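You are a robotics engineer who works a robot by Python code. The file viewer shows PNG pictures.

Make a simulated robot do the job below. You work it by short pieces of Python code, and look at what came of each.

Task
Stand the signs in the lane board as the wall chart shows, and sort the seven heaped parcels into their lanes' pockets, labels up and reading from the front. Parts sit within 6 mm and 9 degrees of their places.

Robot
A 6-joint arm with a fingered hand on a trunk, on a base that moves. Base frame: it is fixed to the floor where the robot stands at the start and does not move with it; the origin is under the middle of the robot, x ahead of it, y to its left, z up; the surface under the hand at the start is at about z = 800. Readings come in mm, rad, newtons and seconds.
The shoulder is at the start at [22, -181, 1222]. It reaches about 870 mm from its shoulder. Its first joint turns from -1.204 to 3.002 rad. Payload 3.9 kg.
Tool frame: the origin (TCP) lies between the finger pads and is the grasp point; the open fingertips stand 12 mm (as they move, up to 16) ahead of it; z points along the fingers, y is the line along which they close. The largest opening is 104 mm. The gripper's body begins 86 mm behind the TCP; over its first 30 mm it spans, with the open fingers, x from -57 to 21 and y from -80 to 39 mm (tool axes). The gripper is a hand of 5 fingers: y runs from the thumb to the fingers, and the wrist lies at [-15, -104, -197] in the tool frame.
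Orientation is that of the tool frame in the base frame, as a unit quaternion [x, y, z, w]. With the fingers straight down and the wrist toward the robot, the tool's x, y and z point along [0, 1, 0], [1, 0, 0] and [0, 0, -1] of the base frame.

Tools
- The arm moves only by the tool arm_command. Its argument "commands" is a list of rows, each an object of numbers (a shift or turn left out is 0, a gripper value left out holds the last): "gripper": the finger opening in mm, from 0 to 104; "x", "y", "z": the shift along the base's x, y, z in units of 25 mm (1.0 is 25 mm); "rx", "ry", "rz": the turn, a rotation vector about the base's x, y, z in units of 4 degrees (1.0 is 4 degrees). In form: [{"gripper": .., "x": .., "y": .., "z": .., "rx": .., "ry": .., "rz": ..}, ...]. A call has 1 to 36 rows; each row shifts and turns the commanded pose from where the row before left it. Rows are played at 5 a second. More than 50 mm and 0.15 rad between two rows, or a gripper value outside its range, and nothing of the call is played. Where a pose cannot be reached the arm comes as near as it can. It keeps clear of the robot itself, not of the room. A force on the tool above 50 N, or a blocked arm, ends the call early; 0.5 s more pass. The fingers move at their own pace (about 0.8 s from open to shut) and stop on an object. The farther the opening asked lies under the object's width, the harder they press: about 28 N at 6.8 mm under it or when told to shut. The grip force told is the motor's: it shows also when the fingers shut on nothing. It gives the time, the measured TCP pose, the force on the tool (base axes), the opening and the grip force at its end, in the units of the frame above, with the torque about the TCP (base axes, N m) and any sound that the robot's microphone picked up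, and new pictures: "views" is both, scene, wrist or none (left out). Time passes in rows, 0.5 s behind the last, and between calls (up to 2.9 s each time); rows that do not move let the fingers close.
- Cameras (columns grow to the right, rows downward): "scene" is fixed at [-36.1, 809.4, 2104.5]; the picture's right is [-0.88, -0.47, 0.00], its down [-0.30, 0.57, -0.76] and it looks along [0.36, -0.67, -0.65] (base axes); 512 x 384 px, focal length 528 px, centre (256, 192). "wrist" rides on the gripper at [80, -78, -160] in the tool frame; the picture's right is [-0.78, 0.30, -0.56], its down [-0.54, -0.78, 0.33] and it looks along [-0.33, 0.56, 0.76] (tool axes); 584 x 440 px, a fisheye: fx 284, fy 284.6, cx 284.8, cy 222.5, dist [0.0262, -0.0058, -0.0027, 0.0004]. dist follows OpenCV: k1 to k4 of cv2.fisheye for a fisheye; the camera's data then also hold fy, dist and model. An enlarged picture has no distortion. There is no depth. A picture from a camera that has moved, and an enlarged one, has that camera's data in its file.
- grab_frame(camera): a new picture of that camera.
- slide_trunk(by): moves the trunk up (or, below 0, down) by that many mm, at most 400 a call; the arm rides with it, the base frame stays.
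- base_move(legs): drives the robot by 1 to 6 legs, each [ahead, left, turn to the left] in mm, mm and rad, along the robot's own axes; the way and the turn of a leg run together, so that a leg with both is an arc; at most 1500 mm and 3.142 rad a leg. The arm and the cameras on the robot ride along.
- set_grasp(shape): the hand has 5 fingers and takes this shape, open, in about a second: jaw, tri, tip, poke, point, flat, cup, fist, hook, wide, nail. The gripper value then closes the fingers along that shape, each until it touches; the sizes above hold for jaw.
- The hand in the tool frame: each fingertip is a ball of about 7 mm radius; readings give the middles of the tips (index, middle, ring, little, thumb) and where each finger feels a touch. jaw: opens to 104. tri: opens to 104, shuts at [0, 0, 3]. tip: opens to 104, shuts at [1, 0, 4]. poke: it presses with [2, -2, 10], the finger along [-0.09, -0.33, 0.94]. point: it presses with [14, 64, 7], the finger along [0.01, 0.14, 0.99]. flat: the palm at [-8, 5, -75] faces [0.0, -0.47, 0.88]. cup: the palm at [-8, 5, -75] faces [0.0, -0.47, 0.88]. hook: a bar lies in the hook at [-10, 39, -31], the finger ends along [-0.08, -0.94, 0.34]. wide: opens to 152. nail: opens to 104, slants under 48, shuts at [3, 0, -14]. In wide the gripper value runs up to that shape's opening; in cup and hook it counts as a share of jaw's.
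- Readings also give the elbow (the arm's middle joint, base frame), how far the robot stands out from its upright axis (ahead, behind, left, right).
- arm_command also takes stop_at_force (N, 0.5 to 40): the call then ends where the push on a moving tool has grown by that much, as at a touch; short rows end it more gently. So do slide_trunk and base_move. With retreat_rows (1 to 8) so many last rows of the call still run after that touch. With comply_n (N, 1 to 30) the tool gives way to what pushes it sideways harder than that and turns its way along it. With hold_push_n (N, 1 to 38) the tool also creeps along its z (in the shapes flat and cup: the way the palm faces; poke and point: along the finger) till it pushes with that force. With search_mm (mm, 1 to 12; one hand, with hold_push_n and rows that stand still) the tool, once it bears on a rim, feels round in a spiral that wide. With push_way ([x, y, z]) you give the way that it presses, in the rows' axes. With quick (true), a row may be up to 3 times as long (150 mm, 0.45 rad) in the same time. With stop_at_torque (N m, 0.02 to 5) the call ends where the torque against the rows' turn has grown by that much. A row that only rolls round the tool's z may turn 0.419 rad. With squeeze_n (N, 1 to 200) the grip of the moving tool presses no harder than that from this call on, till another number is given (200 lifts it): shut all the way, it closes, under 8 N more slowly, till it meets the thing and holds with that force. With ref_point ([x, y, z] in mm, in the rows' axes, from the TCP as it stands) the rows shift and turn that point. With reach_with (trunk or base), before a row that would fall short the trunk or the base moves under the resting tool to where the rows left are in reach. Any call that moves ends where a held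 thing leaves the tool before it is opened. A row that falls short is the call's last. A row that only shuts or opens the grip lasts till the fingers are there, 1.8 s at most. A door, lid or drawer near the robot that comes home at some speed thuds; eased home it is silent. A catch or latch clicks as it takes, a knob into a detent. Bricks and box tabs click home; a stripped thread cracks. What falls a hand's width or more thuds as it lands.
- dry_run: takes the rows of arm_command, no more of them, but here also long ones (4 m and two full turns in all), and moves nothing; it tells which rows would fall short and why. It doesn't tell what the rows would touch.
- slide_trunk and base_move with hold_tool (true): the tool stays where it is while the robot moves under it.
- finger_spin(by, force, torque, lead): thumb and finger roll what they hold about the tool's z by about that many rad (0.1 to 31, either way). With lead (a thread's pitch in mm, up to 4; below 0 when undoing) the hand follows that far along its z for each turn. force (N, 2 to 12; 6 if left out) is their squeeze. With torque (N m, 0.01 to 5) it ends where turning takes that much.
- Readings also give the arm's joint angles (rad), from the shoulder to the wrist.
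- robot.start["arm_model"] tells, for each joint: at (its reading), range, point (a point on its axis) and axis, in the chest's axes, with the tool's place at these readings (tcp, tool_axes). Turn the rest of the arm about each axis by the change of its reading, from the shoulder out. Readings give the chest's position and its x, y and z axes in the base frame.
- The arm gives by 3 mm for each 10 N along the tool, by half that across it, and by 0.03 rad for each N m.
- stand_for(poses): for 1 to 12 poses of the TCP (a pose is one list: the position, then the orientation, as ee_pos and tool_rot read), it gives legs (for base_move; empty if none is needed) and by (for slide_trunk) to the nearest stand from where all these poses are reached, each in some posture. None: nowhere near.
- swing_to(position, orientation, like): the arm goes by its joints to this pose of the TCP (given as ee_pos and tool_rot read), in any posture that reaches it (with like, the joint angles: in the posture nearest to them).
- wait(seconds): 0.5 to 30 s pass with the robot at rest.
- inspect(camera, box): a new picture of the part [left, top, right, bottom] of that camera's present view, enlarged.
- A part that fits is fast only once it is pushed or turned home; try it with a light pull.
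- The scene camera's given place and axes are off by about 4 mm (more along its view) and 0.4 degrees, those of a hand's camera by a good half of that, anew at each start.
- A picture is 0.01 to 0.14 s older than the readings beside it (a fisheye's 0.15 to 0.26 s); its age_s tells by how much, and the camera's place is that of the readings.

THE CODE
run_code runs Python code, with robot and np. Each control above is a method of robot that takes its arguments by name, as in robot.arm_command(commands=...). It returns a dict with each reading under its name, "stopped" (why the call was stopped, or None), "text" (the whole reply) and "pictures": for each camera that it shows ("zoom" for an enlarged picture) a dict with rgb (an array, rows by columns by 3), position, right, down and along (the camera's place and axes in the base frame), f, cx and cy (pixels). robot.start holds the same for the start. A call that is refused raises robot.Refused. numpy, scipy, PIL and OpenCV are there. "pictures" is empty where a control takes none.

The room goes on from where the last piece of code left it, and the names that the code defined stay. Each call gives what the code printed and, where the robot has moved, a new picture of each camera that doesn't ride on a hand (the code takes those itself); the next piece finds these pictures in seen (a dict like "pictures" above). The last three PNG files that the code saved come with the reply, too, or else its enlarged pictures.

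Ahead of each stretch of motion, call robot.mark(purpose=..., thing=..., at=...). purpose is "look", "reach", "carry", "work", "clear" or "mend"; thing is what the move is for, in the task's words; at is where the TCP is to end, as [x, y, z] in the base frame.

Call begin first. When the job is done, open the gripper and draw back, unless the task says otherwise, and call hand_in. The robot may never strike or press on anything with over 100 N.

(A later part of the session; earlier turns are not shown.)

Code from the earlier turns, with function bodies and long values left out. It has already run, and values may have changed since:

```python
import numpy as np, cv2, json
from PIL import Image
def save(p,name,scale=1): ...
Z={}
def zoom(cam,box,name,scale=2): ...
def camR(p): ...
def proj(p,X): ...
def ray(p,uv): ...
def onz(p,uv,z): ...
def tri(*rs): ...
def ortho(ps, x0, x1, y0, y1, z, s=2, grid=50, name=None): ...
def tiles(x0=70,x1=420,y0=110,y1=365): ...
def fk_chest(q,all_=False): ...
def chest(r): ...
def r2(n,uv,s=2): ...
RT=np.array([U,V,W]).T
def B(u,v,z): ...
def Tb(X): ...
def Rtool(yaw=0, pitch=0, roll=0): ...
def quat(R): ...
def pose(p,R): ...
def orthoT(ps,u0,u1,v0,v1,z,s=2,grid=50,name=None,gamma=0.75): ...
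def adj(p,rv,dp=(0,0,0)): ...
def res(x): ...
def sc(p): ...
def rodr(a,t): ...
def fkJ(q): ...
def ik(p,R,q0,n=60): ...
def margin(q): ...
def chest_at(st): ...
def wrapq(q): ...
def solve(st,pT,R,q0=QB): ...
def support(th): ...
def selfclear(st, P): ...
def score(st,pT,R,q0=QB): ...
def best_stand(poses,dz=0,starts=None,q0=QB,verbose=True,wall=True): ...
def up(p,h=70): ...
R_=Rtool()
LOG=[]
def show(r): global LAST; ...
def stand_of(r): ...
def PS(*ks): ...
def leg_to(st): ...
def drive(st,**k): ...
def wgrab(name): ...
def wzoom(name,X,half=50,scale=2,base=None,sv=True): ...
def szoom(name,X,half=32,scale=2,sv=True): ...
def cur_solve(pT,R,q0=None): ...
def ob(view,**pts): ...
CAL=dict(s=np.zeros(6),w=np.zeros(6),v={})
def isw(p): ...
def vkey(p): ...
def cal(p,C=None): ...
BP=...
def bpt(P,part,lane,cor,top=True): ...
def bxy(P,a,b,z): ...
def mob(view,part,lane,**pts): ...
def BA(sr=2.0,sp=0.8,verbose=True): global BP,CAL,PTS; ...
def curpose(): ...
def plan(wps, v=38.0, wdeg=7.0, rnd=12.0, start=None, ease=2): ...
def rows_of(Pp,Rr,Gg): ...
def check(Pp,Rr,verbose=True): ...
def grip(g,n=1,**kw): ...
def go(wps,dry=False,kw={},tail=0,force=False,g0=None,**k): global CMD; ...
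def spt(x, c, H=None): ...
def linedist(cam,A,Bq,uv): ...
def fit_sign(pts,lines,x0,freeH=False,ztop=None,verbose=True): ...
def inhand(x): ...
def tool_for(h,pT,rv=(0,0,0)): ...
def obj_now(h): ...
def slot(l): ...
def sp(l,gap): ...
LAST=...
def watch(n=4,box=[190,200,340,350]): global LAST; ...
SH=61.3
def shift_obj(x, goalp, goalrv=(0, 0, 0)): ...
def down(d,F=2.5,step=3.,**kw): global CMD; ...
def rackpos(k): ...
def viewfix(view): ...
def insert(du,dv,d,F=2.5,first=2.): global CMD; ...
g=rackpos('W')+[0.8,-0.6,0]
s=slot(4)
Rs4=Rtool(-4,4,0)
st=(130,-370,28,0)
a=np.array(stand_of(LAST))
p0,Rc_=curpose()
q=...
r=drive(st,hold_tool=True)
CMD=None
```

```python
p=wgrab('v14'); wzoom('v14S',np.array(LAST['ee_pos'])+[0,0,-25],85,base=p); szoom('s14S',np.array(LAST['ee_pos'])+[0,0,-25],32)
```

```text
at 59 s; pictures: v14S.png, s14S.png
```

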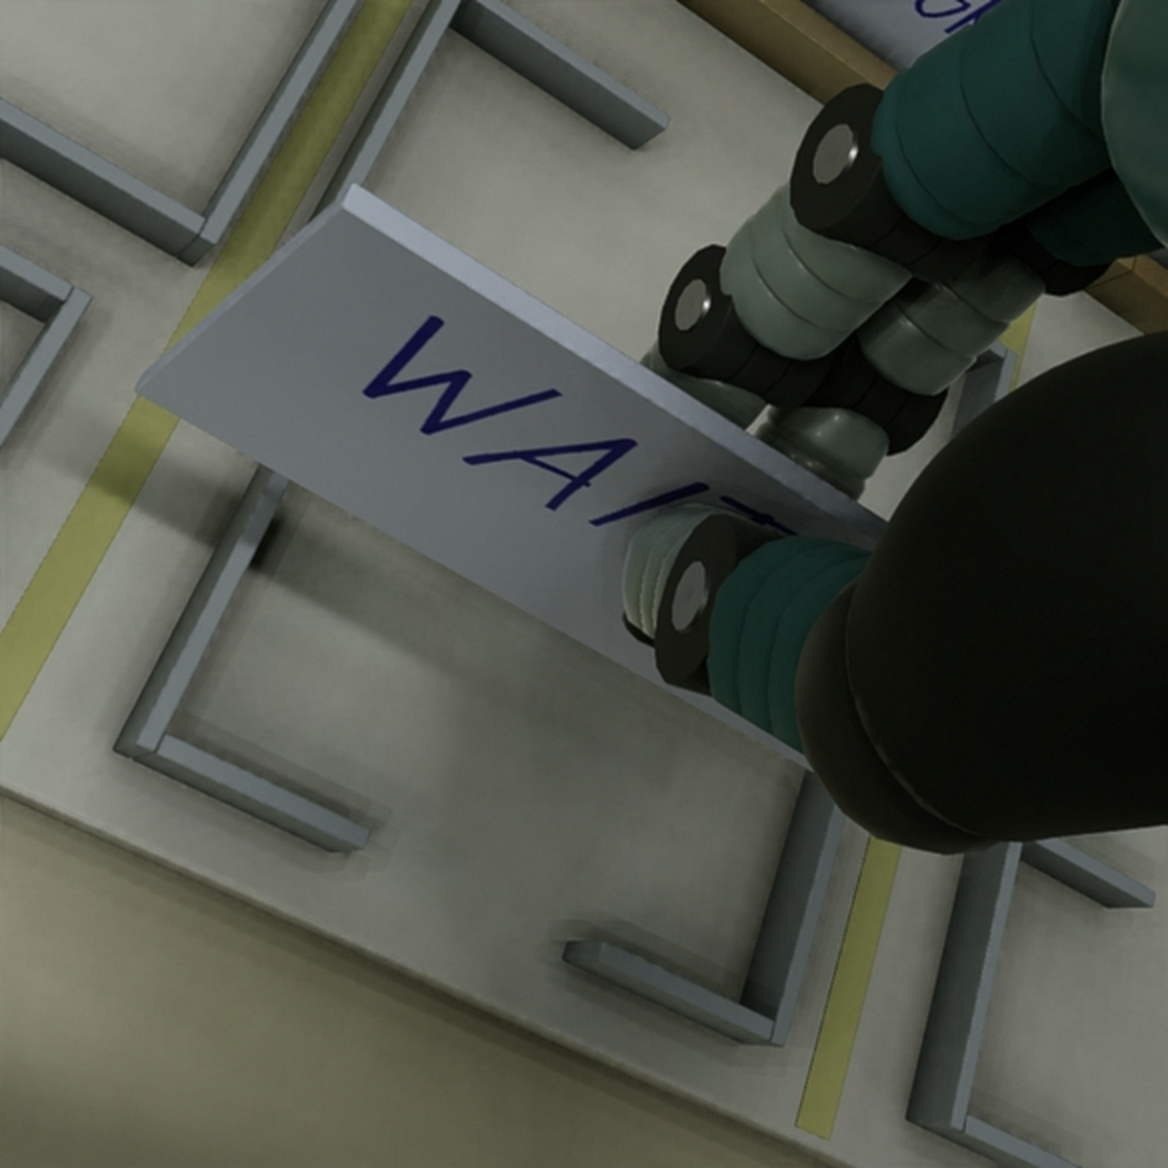

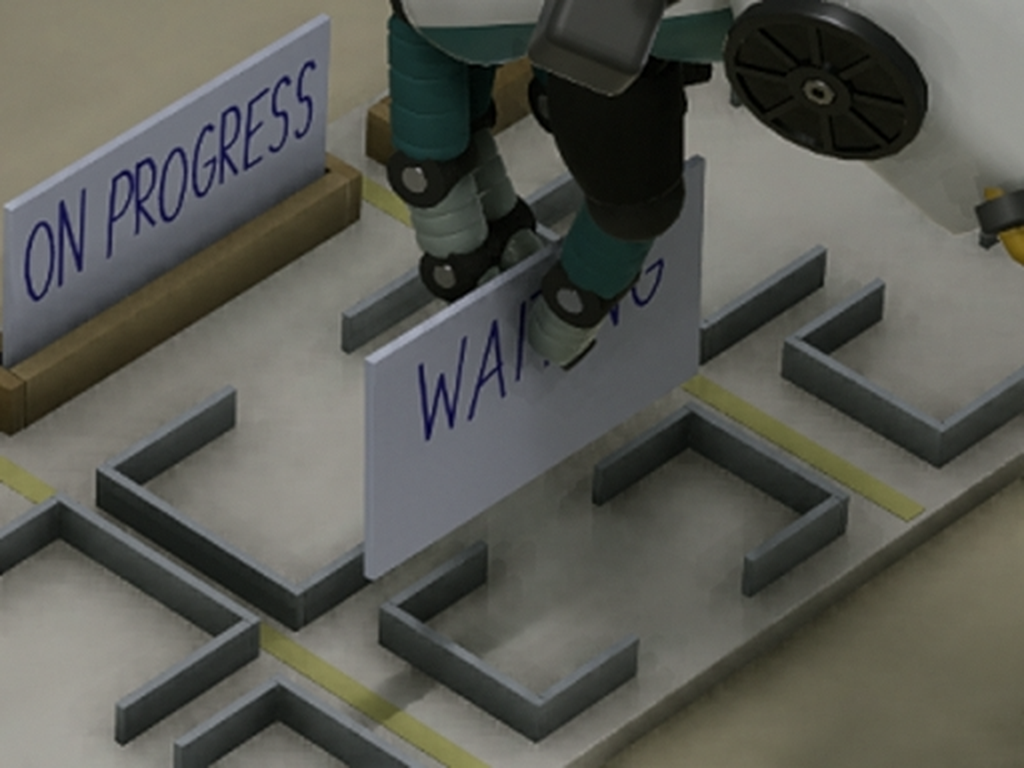

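```python
mob('v14S','sm',2,FL=(137,748),FLb=(113,748),FR=(783,1047)); mob('v14S','sm',3,FLb=(906,1118),FL=(950,1128)); mob('v14S','sm',1,BR=(93,298)); mob('v14S','big',1,FR=(214,245),FRb=(191,266))
mob('s14S','sm',2,BL=(380,605),FLb=(537,742),FR=(849,499),BR=(689,405)); mob('s14S','big',2,BL=(97,470),FLb=(298,629)); mob('s14S','sm',3,BL=(782,340),FLb=(939,466))
BA(verbose=False); print(CAL['s'],CAL['w'],CAL['v'][vkey(Z['v14S'])]); zs=BP['zt']+BP['Hs']
pts=[('v14S','FLT',(341,206)),('v14S','BLT',(353,183)),('v14S','FLB',(135,391)),('v14S','BLB',(142,376)),('s14S','FLT',(373,365)),('s14S','BLT',(364,359)),('s14S','FLB',(372,579)),('s14S','FRB',(699,371)),('s14S','FRT',(705,159))]
lines=[('v14S','BLT','BRT',(888,522)),('v14S','BLT','BRT',(640,362)),('v14S','FLB','FRB',(810,772))]
xs=fit_sign(pts,lines,np.r_[curpose()[0]+[0,0,14],0,0,0],True); HS=inhand(xs)
pa,Ra=tool_for(HS,sp(4,5)); print(pa,slot(4))
wps=[((810,-560,900),Ra),((828,-715,895),Ra),((pa[0],pa[1],pa[2]+10),Ra,None,25),(pa,Ra,None,12)]
Pp,Rr,Gg=plan(wps,rnd=10); print(Pp.round(0).tolist())
go(wps,rnd=10,dry=True)
```

```text
[-0.69  2.03 -1.4  -0.55 -1.93 -2.09] [-0.71 -2.58  1.42 -1.1  -0.21 -0.  ] [-0.62  0.18  0.33  0.21 -0.65 -0.41]
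sign [ 713.9  -415.36  919.18    0.27    3.46   -0.61   60.54] res [-0.1  0.1  0.4 -0.6 -1.   1.4  1.5 -1.5  0.3  0.3  0.2  0.4  0.7  0.2  0.   0.5 -0.2  0.7  0.4 -0.7  0.1 -0.2  0.6] tips [ 7.5  7.4 -6.6]
[ 858.31 -732.41  876.83] [ 856.7  -732.12  824.04]
[[715.0, -416.0, 906.0], [720.0, -424.0, 905.0], [735.0, -446.0, 904.0], [754.0, -476.0, 903.0], [774.0, -505.0, 902.0], [794.0, -535.0, 901.0], [810.0, -566.0, 900.0], [815.0, -601.0, 899.0], [819.0, -636.0, 898.0], [823.0, -671.0, 896.0], [828.0, -706.0, 895.0], [843.0, -723.0, 891.0], [856.0, -731.0, 883.0], [858.0, -732.0, 877.0]]
rows 13 margin 0.34 sv 45 err 0.2 elbow z 921 q [ 0.31  0.97  0.    1.24  0.76 -0.96  0.26]
every row is in reach
fingertips at the last pose, as now bent (base frame): [[607.0, -950.0, 874.0], [602.0, -966.0, 874.0], [584.0, -978.0, 942.0], [578.0, -988.0, 947.0], [591.0, -954.0, 874.0]]
at 59 s; pictures: scene
```

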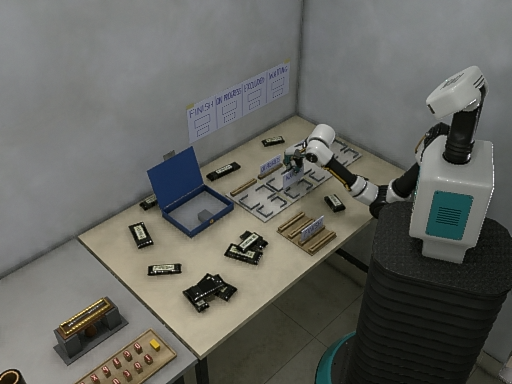

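```python
r=go(wps,rnd=10,tail=2)
p=wgrab('v15'); wzoom('v15S',np.array(LAST['ee_pos'])+[0,0,-25],85,base=p); szoom('s15S',np.array(LAST['ee_pos'])+[0,0,-25],32)
```

```text
rows 13 margin 0.34 sv 45 err 0.2 elbow z 921 q [ 0.31  0.97  0.    1.24  0.76 -0.96  0.26]
t 62.8 stop: None | T [ 856.4 -732.8  877.7] ZYX [ 0.4 -3.3 -0.3] F [-0.9  0.  -0.4] M [-0.03 -0.02  0.01] w 0.2 gf 6.7 q [ 0.27  1.    0.    1.29  0.76 -0.96  0.29]
    mean force : [0.1, -0.08, -0.33]
    touch : [[8.7, 0.5, 3.4], [-7.7, 0.5, 3.7], None, None, [-1.1, -2.5, 3.0]]
    joints allow a turn about the tool's z of : [1.571, -0.698]
at 63 s; pictures: scene, v15S.png, s15S.png
```

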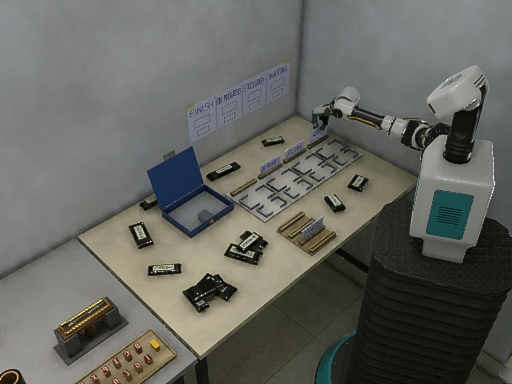

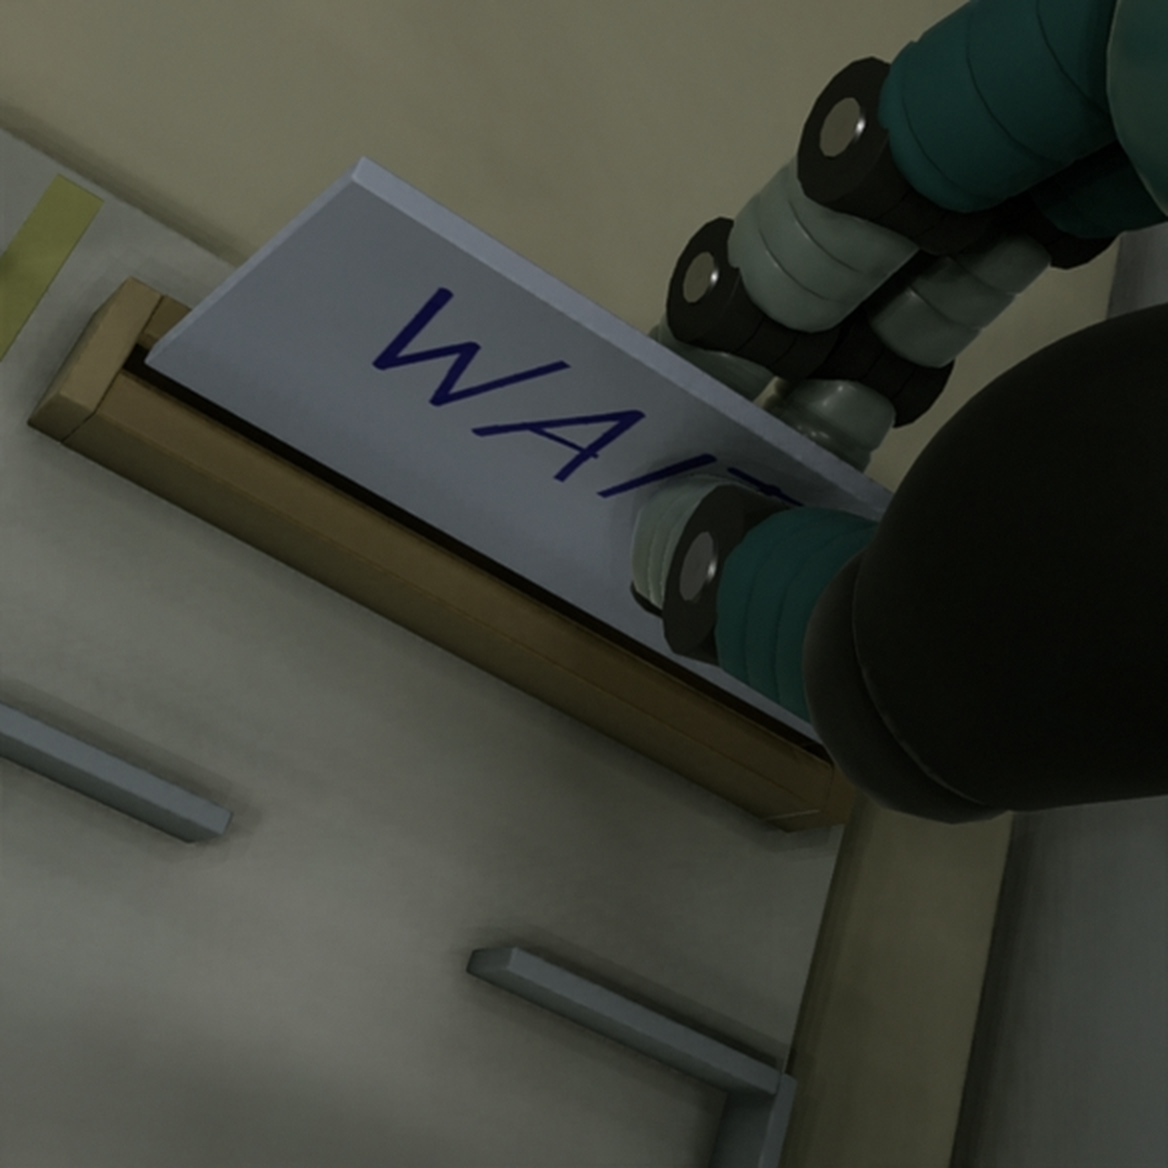

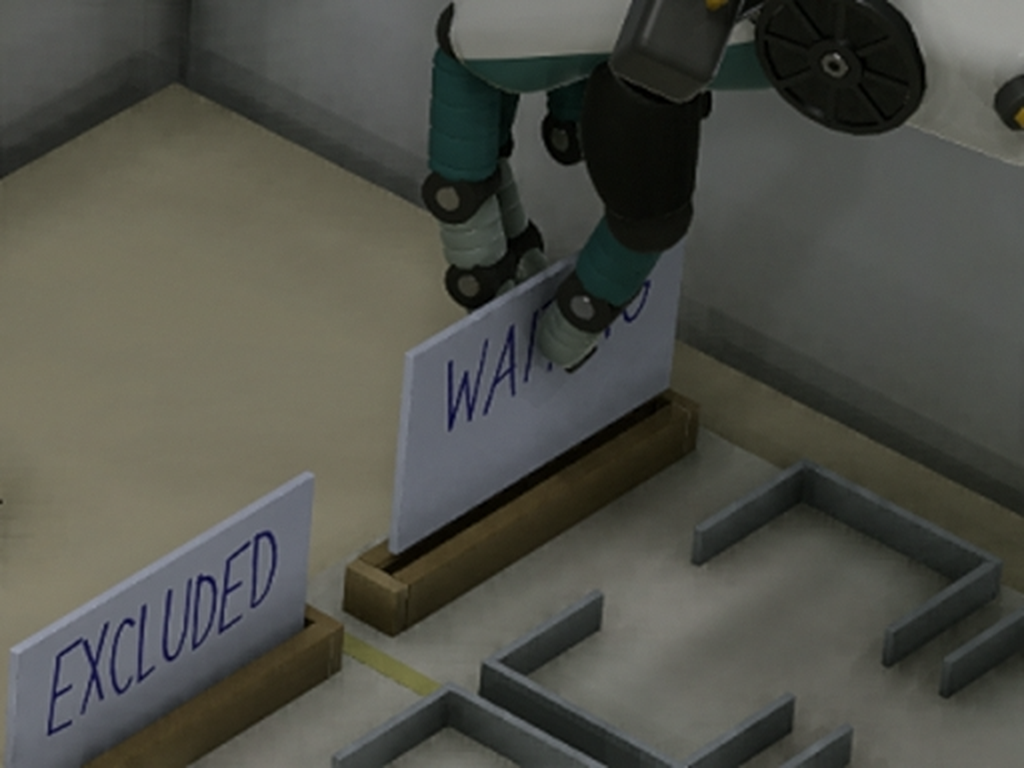

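```python
mob('v15S','blk',4,BL=(131,276),FLb=(27,424),FRb=(787,833)); mob('v15S','big',4,BR=(795,1077))
mob('s15S','blk',4,BL=(345,565),FLb=(392,637),FR=(699,404)); mob('s15S','blk',3,FR=(343,624)); mob('s15S','big',4,BR=(804,460),FR=(1001,564),BL=(482,663))
BA(verbose=False); print(CAL['s'],CAL['w'],CAL['v'][vkey(Z['v15S'])]); zs=BP['zt']+BP['Hs']; print(slot(4))
for uv in [(137,341),(122,366),(480,567),(830,763)]: print(Tb(onz(cal(Z['v15S']),np.array(uv)/2,zs)).round(1))
pts=[('v15S','FLT',(351,178)),('v15S','BLT',(362,156)),('v15S','FLB',(145,363)),('v15S','BLB',(152,348)),('s15S','FLT',(414,358)),('s15S','BLT',(405,353)),('s15S','FLB',(398,555)),('s15S','FRB',(669,388))]
lines=[('v15S','BLT','BRT',(893,492)),('v15S','BLT','BRT',(648,335)),('v15S','FLB','FRB',(823,744))]
xs=fit_sign(pts,lines,obj_now(HS),True); print('pred',obj_now(HS))
for c in ('CLB','CRB'): print(c,Tb(spt(xs,c)).round(1))
```

```text
[-0.41  2.11 -0.87 -1.12 -2.39 -1.59] [-0.52 -2.72  1.09 -1.18 -0.2  -0.07] [-0.1   0.17 -0.43 -0.36 -0.02 -0.05]
[ 857.   -731.98  824.  ]
[ 858.8 -674.7  824. ]
[ 855.  -674.7  824. ]
[ 854.9 -727.7  824. ]
[ 854.8 -788.9  824. ]
sign [ 855.25 -731.27  891.62    0.06    0.13    0.21   60.66] res [-0.4  0.6  0.5 -0.5 -1.2  1.2  1.3 -1.7 -0.1  0.3 -0.1  0.4 -0.1 -0.1 -0.3 -0.1  0.4 -0.3 -0.2 -0.1  0.1] tips [ 7.1  7.  -7. ]
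pred [ 854.82 -732.57  891.21    0.12    0.01    0.23]
CLB [ 854.9 -675.9  830.4]
CRB [ 855.3 -786.6  830.3]
at 63 s; pictures: none, as the robot has not moved
```

```python
HS=inhand(xs)
r=insert(1.5,-0.5,21.3,first=1.5)
print(obj_now(HS), 'bottom',obj_now(HS)[2]-SH)
p=wgrab('v9'); wzoom('v9S',np.array(LAST['ee_pos'])+[0,0,-25],85,base=p,scale=1); szoom('s9S',np.array(LAST['ee_pos'])+[0,0,-25],32,scale=1)
```

```text
t 64.2 stop: stopped in row 5: the force on the tool changed by as much as was asked; the commanded pose now lies on the row's line, as far along as the tool got | T [ 859.9 -733.8  872.2] ZYX [ 0.4 -3.3 -0.3] F [-0.2  0.   1.3] M [0.02 0.02 0.  ] w 1.4 gf 6.9 q [ 0.3   0.98  0.    1.26  0.75 -0.96  0.27]
    touch : [[9.1, 0.5, 3.6], [-9.2, 0.8, 3.0], None, None, [0.0, -2.2, 3.0]]
    joints allow a turn about the tool's z of : [1.571, -0.698]
    stopped in row 5 : the force on the tool changed by as much as was asked; the commanded pose now lies on the row's line, as far along as the tool got
[ 858.71 -732.29  886.12    0.06    0.13    0.21] bottom 824.8203512028286
at 64 s; pictures: scene, v9S.png, s9S.png
```

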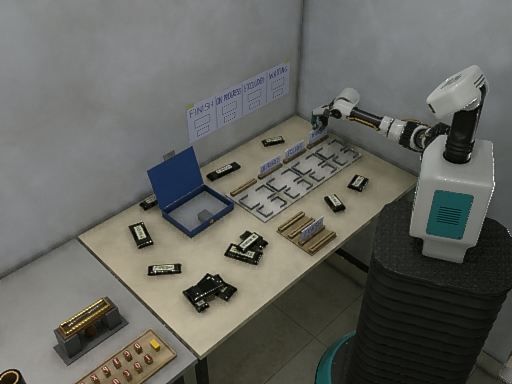

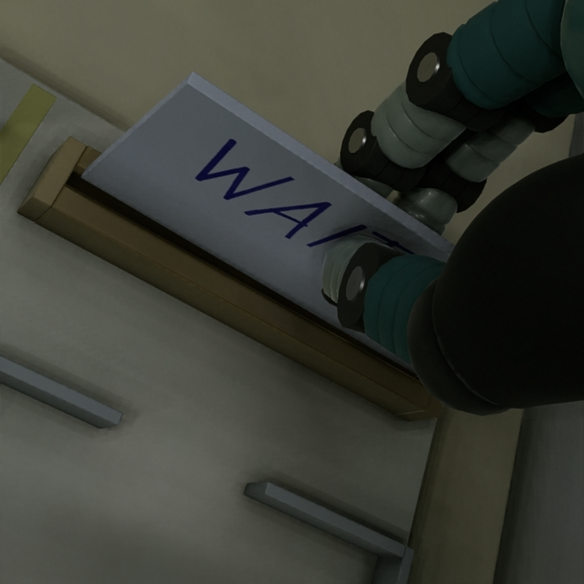

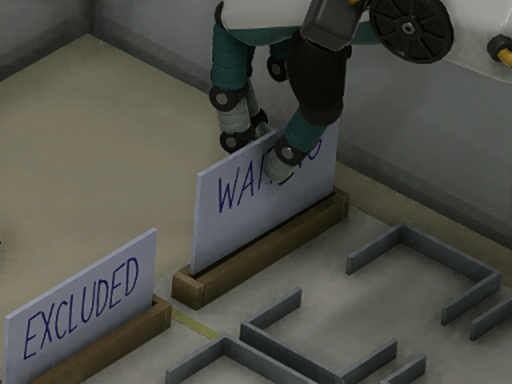

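```python
p=wgrab('v16'); wzoom('v16S',np.array(LAST['ee_pos'])+[0,0,-25],85,base=p); szoom('s16S',np.array(LAST['ee_pos'])+[0,0,-25],32)
```

```text
at 64 s; pictures: v16S.png, s16S.png
```

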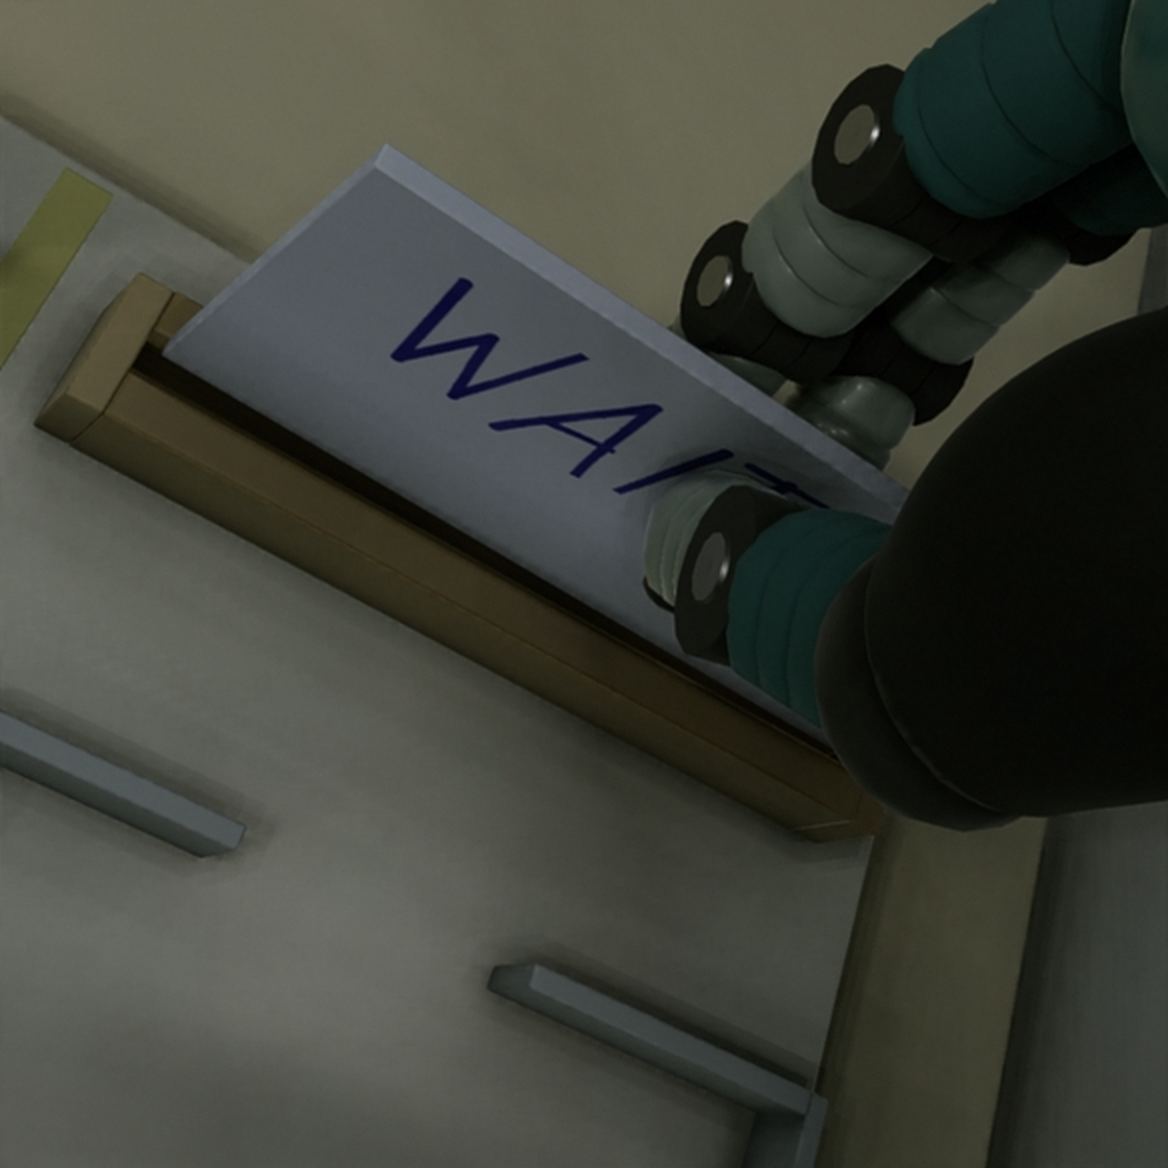

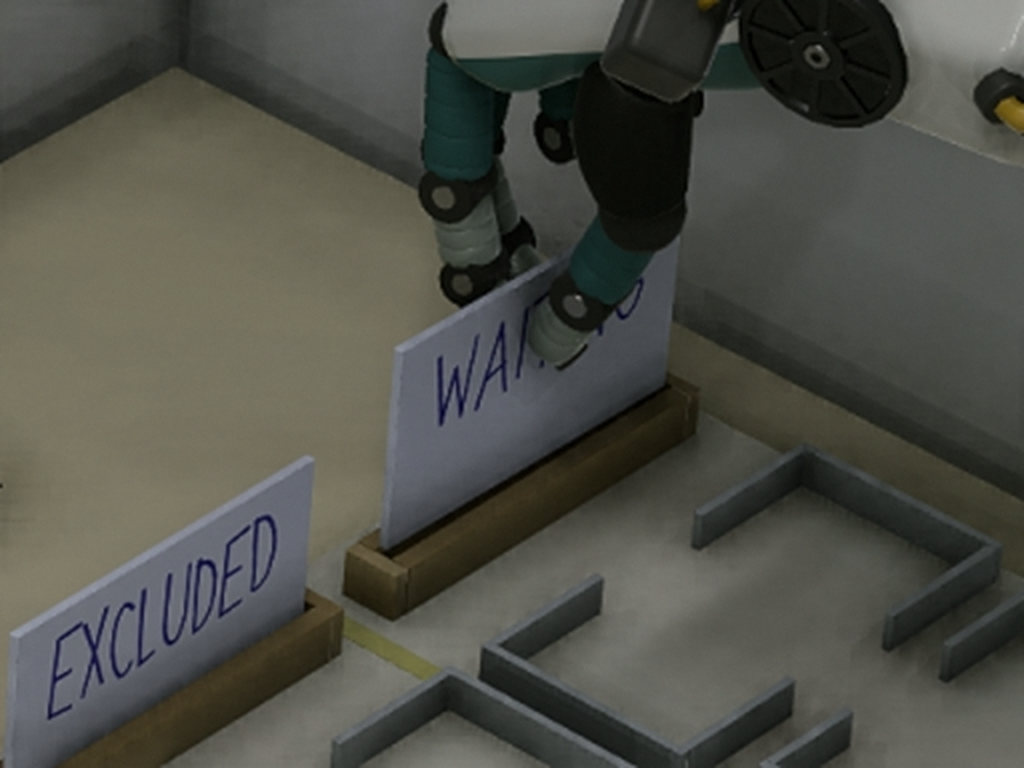

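```python
mob('v16S','blk',4,BL=(139,272),FLb=(34,424),FRb=(818,842)); mob('v16S','big',4,BR=(827,1098)); viewfix('v16S')
for nm,L in (('slot',[(146,341),(131,366),(480,560),(835,757)]),('edge',[(162,355),(480,549),(683,655),(830,746)])):
    for uv in L: print(nm,Tb(onz(cal(Z['v16S']),np.array(uv)/2,zs)).round(1))
pts=[('v16S','FLT',(375,166)),('v16S','BLT',(387,144)),('v16S','FLB',(162,355)),('v16S','BLB',(170,340)),('s16S','FLT',(403,353)),('s16S','BLT',(394,348)),('s16S','FLB',(388,549)),('s16S','FRB',(665,387))]
lines=[('v16S','BLT','BRT',(908,490)),('v16S','BLT','BRT',(667,329)),('v16S','FLB','FRB',(830,746))]
xs=fit_sign(pts,lines,obj_now(HS),True); print('pred',obj_now(HS))
for c in ('CLB','CRB'): print(c,Tb(spt(xs,c)).round(1))
```

```text
view [ 1.96  0.77 -0.31 -0.73  0.27 -2.2 ] res [ 0.6  0.2 -0.1  0.5 -0.3 -0.5 -0.7  0.1]
slot [ 858.5 -674.8  824. ]
slot [ 854.9 -674.8  824. ]
slot [ 854.8 -724.5  824. ]
slot [ 854.8 -784.1  824. ]
edge [ 858.  -677.2  824. ]
edge [ 856.1 -723.9  824. ]
edge [ 857.  -756.5  824. ]
edge [ 855.9 -782.8  824. ]
sign [ 858.87 -733.07  884.76    0.76    1.1    -0.7    59.74] res [-0.3  0.6  0.2 -0.2 -0.9  0.9  1.2 -1.8 -0.   0.2  0.   0.3  0.1 -0.2 -0.4  0.1  0.5 -0.  -0.4 -0.3 -0. ] tips [ 7.1  7.6 -7.4]
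pred [ 858.71 -732.29  886.12    0.06    0.13    0.21]
CLB [ 858.4 -676.9  824.2]
CRB [ 857.  -787.6  822.7]
at 64 s; pictures: none, as the robot has not moved
```

```python
robot.mark(purpose='mend',thing='WAITING sign',at=list(B(857,-732,857)))
def rel(du=0,dv=0,dz=0,ru=0,rv=0,rz=0,**k):
    a=RT@np.array([du,dv,dz])/25; w=RT@np.array([ru,rv,rz])/4
    return dict(x=float(a[0]),y=float(a[1]),z=float(a[2]),rx=float(w[0]),ry=float(w[1]),rz=float(w[2]),**k)
r=show(robot.arm_command(commands=[rel(dz=1.5),rel(du=-1.4,dv=0.4,rz=0.9,ru=-0.4),{}])); CMD=None
p=wgrab('v17'); wzoom('v17S',np.array(LAST['ee_pos'])+[0,0,-25],85,base=p)
```

```text
t 64.8 stop: None | T [ 858.  -733.7  871.8] ZYX [ 0.9 -3.6 -0.7] F [-0.2 -0.9 -0.1] M [ 0.04 -0.01 -0.04] w 1.4 gf 6.9 q [ 0.28  0.99  0.    1.27  0.76 -0.95  0.27]
    touch : [[9.3, 1.4, 4.1], [-9.4, 0.6, 3.0], None, None, [0.8, -1.6, 3.2]]
    joints allow a turn about the tool's z of : [1.571, -0.698]
at 65 s; pictures: scene, v17S.png
```

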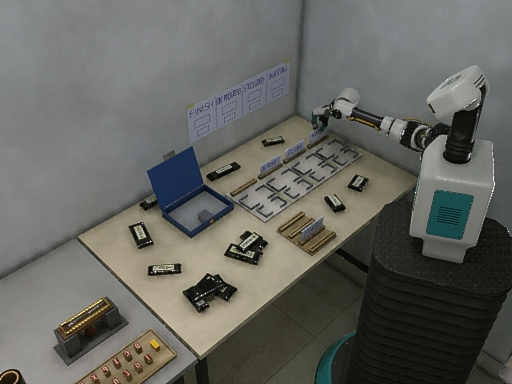

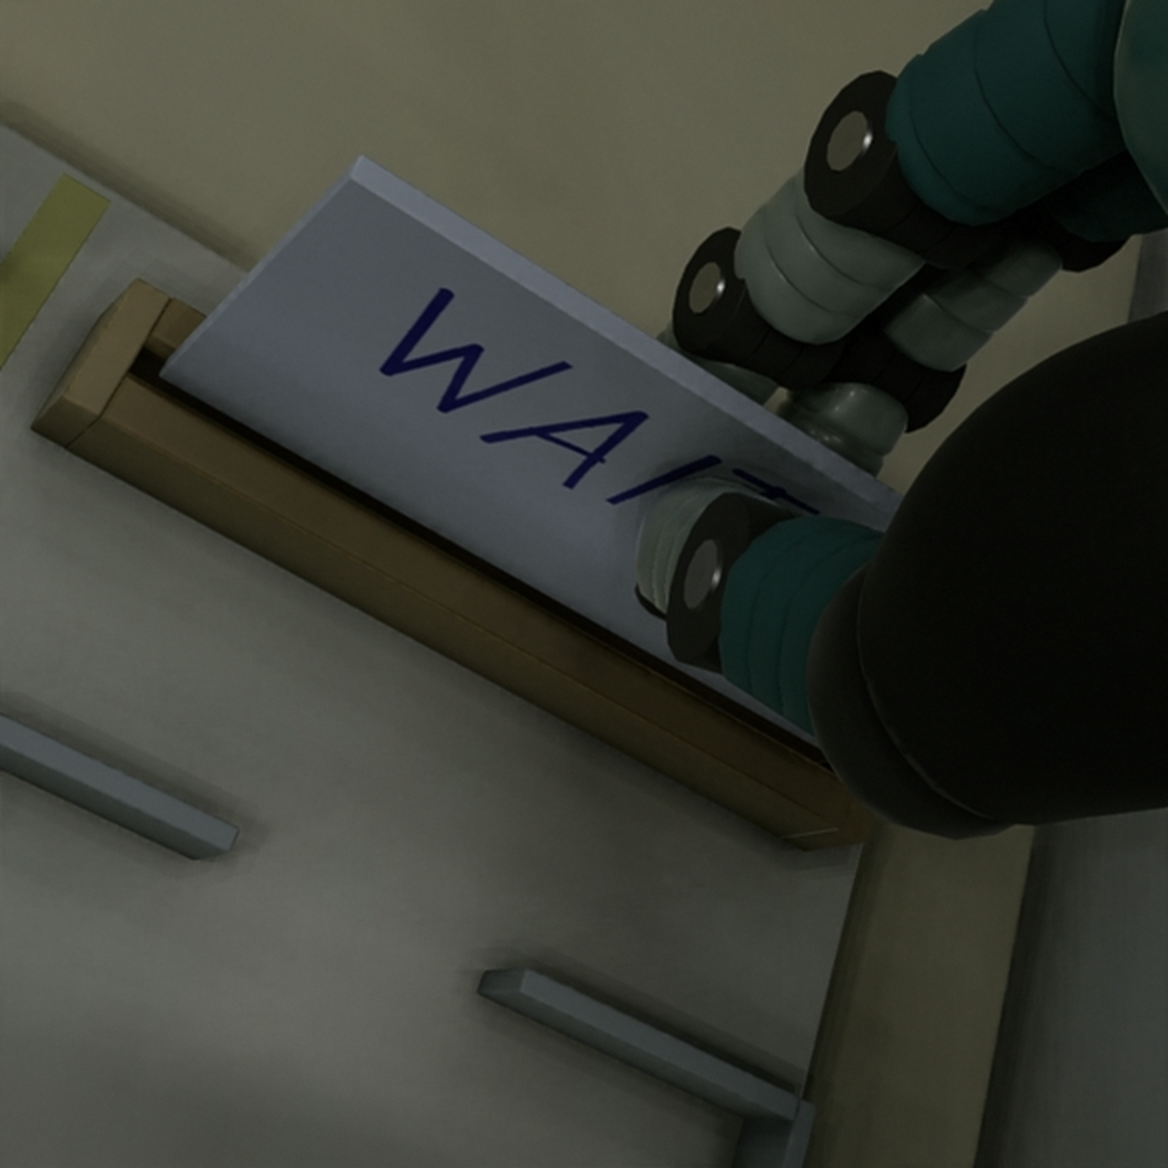

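```python
r=show(robot.arm_command(commands=[rel(du=-1.0,dv=1.3),{}]+[rel(dz=-15.5/6)]*6,stop_at_force=2.5)); CMD=None
print(obj_now(HS), 'bottom',obj_now(HS)[2]-SH)
p=wgrab('v9'); wzoom('v9S',np.array(LAST['ee_pos'])+[0,0,-25],85,base=p,scale=2); szoom('s9S',np.array(LAST['ee_pos'])+[0,0,-25],32,scale=1)
```

```text
t 66.3 stop: stopped in row 5: the force on the tool changed by as much as was asked; the commanded pose now lies on the row's line, as far along as the tool got | T [ 855.8 -731.9  872.7] ZYX [ 0.7 -3.5 -0.7] F [-0.3 -0.6  1.2] M [ 0.01  0.   -0.02] w 0.8 gf 7.0 q [ 0.27  0.99  0.    1.28  0.76 -0.95  0.28]
    touch : [[10.2, -0.1, 3.3], [-10.1, 1.1, 2.9], None, None, [1.0, -1.9, 3.0]]
    joints allow a turn about the tool's z of : [1.571, -0.698]
    stopped in row 5 : the force on the tool changed by as much as was asked; the commanded pose now lies on the row's line, as far along as the tool got
[ 854.6  -730.22  886.61   -0.34   -0.01    0.52] bottom 825.3062902301544
at 66 s; pictures: scene, v9S.png, s9S.png
```

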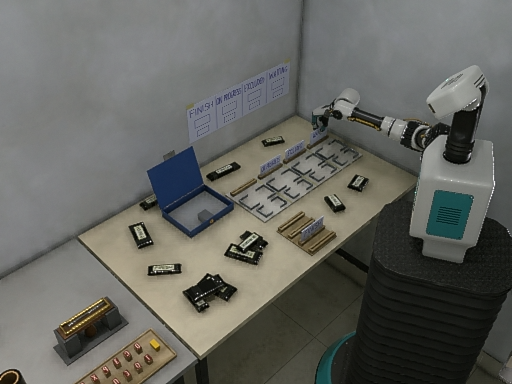

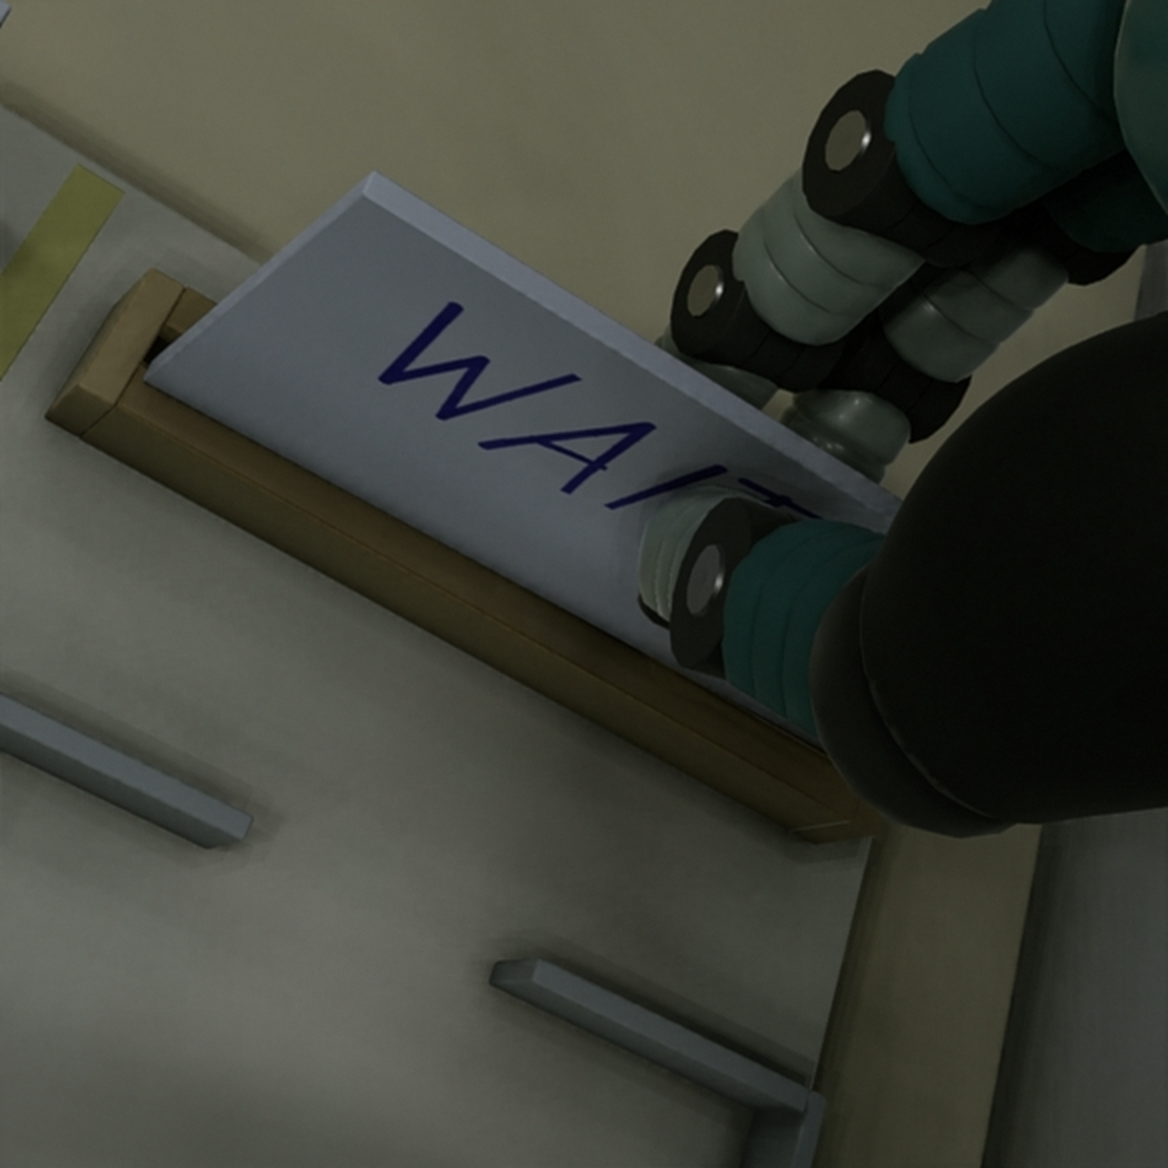

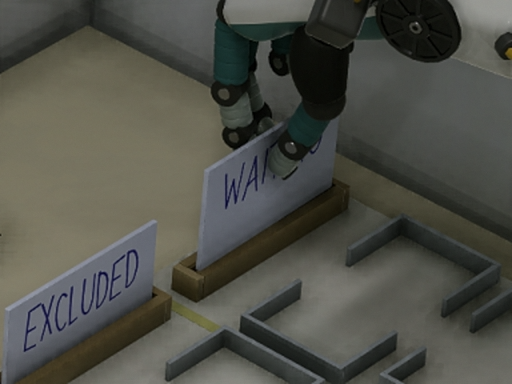

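```python
p=wgrab('v18'); pc=cal(p)
a=wzoom('v18L',B(856,-680,824),22,base=p,scale=1,sv=False); b=wzoom('v18R',B(856,-775,824),22,base=p,scale=1,sv=False)
im=np.hstack([a['rgb'],b['rgb']]); Image.fromarray((255*(im/255.)**.55).astype(np.uint8)).save('ends.png')
for r_ in LOG[-6:]: print(r_['t'],Tb(r_['ee_pos']).round(1),r_['joint angles'],r_['chest position'])
```

```text
55.4 [ 713.3 -412.3  905.8] [-0.284, 1.356, 0.0, 1.97, 0.614, -1.073, 1.264] [-27.9, -271.6, 1223.3]
58.9 [ 714.7 -415.6  905.6] [0.363, 0.129, 0.0, 1.943, -0.166, -1.679, 0.415] [-2.7, -397.7, 1224.5]
62.8 [ 856.4 -732.8  877.7] [0.274, 1.0, 0.0, 1.293, 0.763, -0.965, 0.295] [-3.6, -400.3, 1223.1]
64.2 [ 859.9 -733.8  872.2] [0.298, 0.977, 0.0, 1.258, 0.752, -0.958, 0.267] [-3.6, -400.2, 1223.1]
64.8 [ 858.  -733.7  871.8] [0.284, 0.986, 0.0, 1.274, 0.757, -0.951, 0.269] [-3.5, -400.2, 1223.1]
66.3 [ 855.8 -731.9  872.7] [0.274, 0.988, 0.0, 1.281, 0.757, -0.948, 0.279] [-3.6, -400.0, 1223.1]
at 66 s; pictures: ends.png
```

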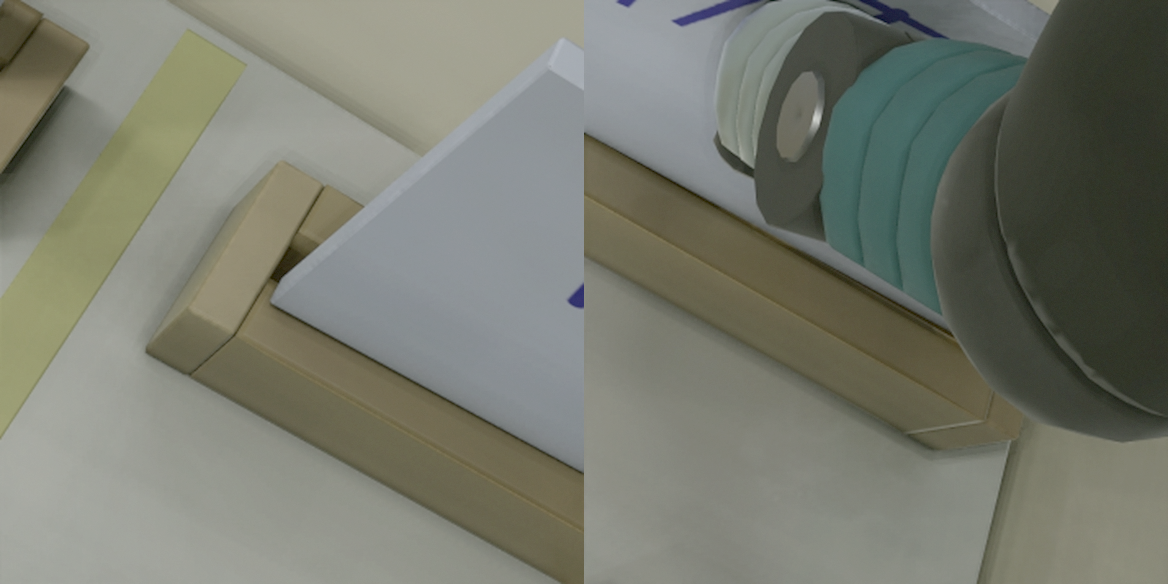

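```python
ref=[float(x) for x in RT@np.array([0,-33,-47.5])]
r=show(robot.arm_command(commands=[rel(ru=2.0),rel(ru=2.0,rz=-0.6),rel(rz=-0.6,du=0.4,dz=-1),rel(dz=-1.5),rel(dz=-1.5)],stop_at_force=2.5,ref_point=ref)); CMD=None
p=wgrab('v9'); wzoom('v9S',np.array(LAST['ee_pos'])+[0,0,-25],85,base=p,scale=2); szoom('s9S',np.array(LAST['ee_pos'])+[0,0,-25],32,scale=2)
```

```text
t 68.3 stop: None | T [ 856.9 -735.8  869.2] ZYX [-0.  -3.6  3.2] F [ 0.3 -0.  -0.6] M [ 0.    0.   -0.01] w 0.7 gf 7.2 q [ 0.27  1.01  0.    1.25  0.84 -0.92  0.27]
    touch : [[9.1, -0.1, 3.5], [-9.5, 1.4, 3.8], None, None, [0.2, -2.7, 3.4]]
    joints allow a turn about the tool's z of : [1.571, -0.698]
at 68 s; pictures: scene, v9S.png, s9S.png
```

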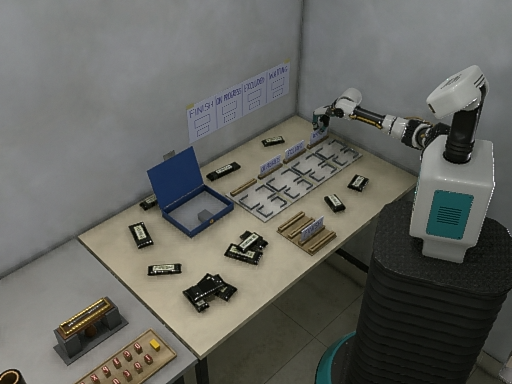

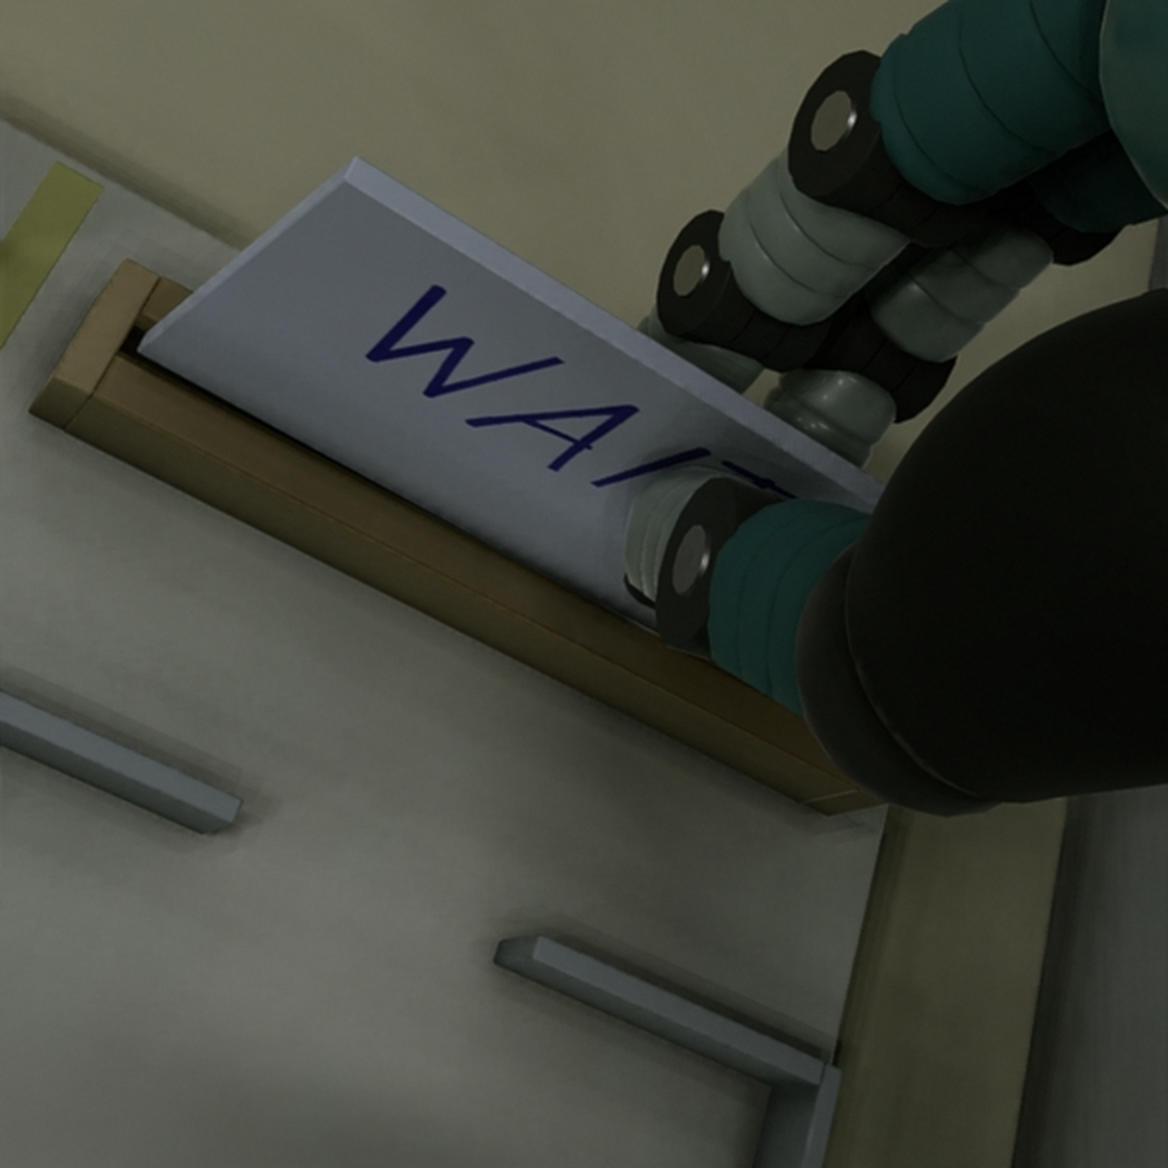

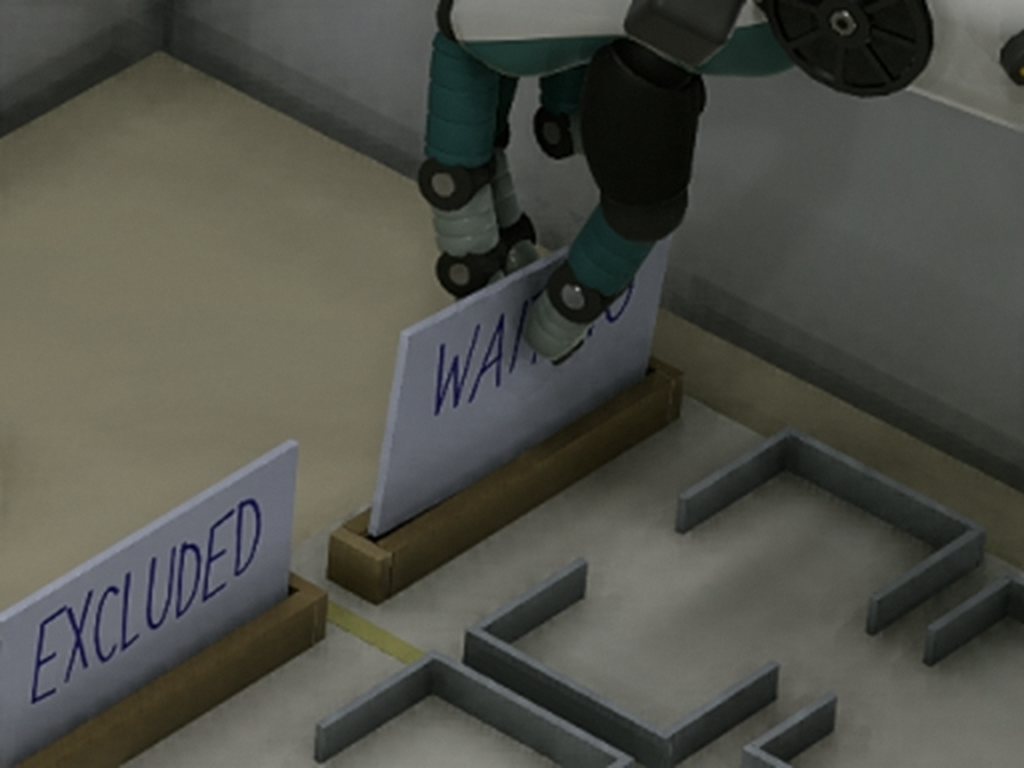

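```python
ref=[float(x) for x in RT@np.array([0,-50,-50])]
r=show(robot.arm_command(commands=[rel(ru=-1.2,dz=-1)]*3+[rel(dz=-2.3)]*3,stop_at_force=2.5,ref_point=ref)); CMD=None
print('bottom',obj_now(HS)[2]-SH)
p=wgrab('v9'); wzoom('v9S',np.array(LAST['ee_pos'])+[0,0,-25],85,base=p,scale=1); szoom('s9S',np.array(LAST['ee_pos'])+[0,0,-25],32,scale=2)
```

```text
t 69.9 stop: None | T [ 857.4 -732.3  857.1] ZYX [ 0.1 -3.4 -0.4] F [0.  0.2 0. ] M [ 0.05  0.01 -0.01] w 0.7 gf 7.5 q [ 0.28  0.95  0.    1.25  0.73 -0.93  0.28]
    touch : [[9.5, 0.1, 3.6], [-8.5, -0.9, 4.1], None, None, [-0.1, -3.9, 3.5]]
    joints allow a turn about the tool's z of : [1.571, -0.698]
bottom 809.7167705245325
at 70 s; pictures: scene, v9S.png, s9S.png
```

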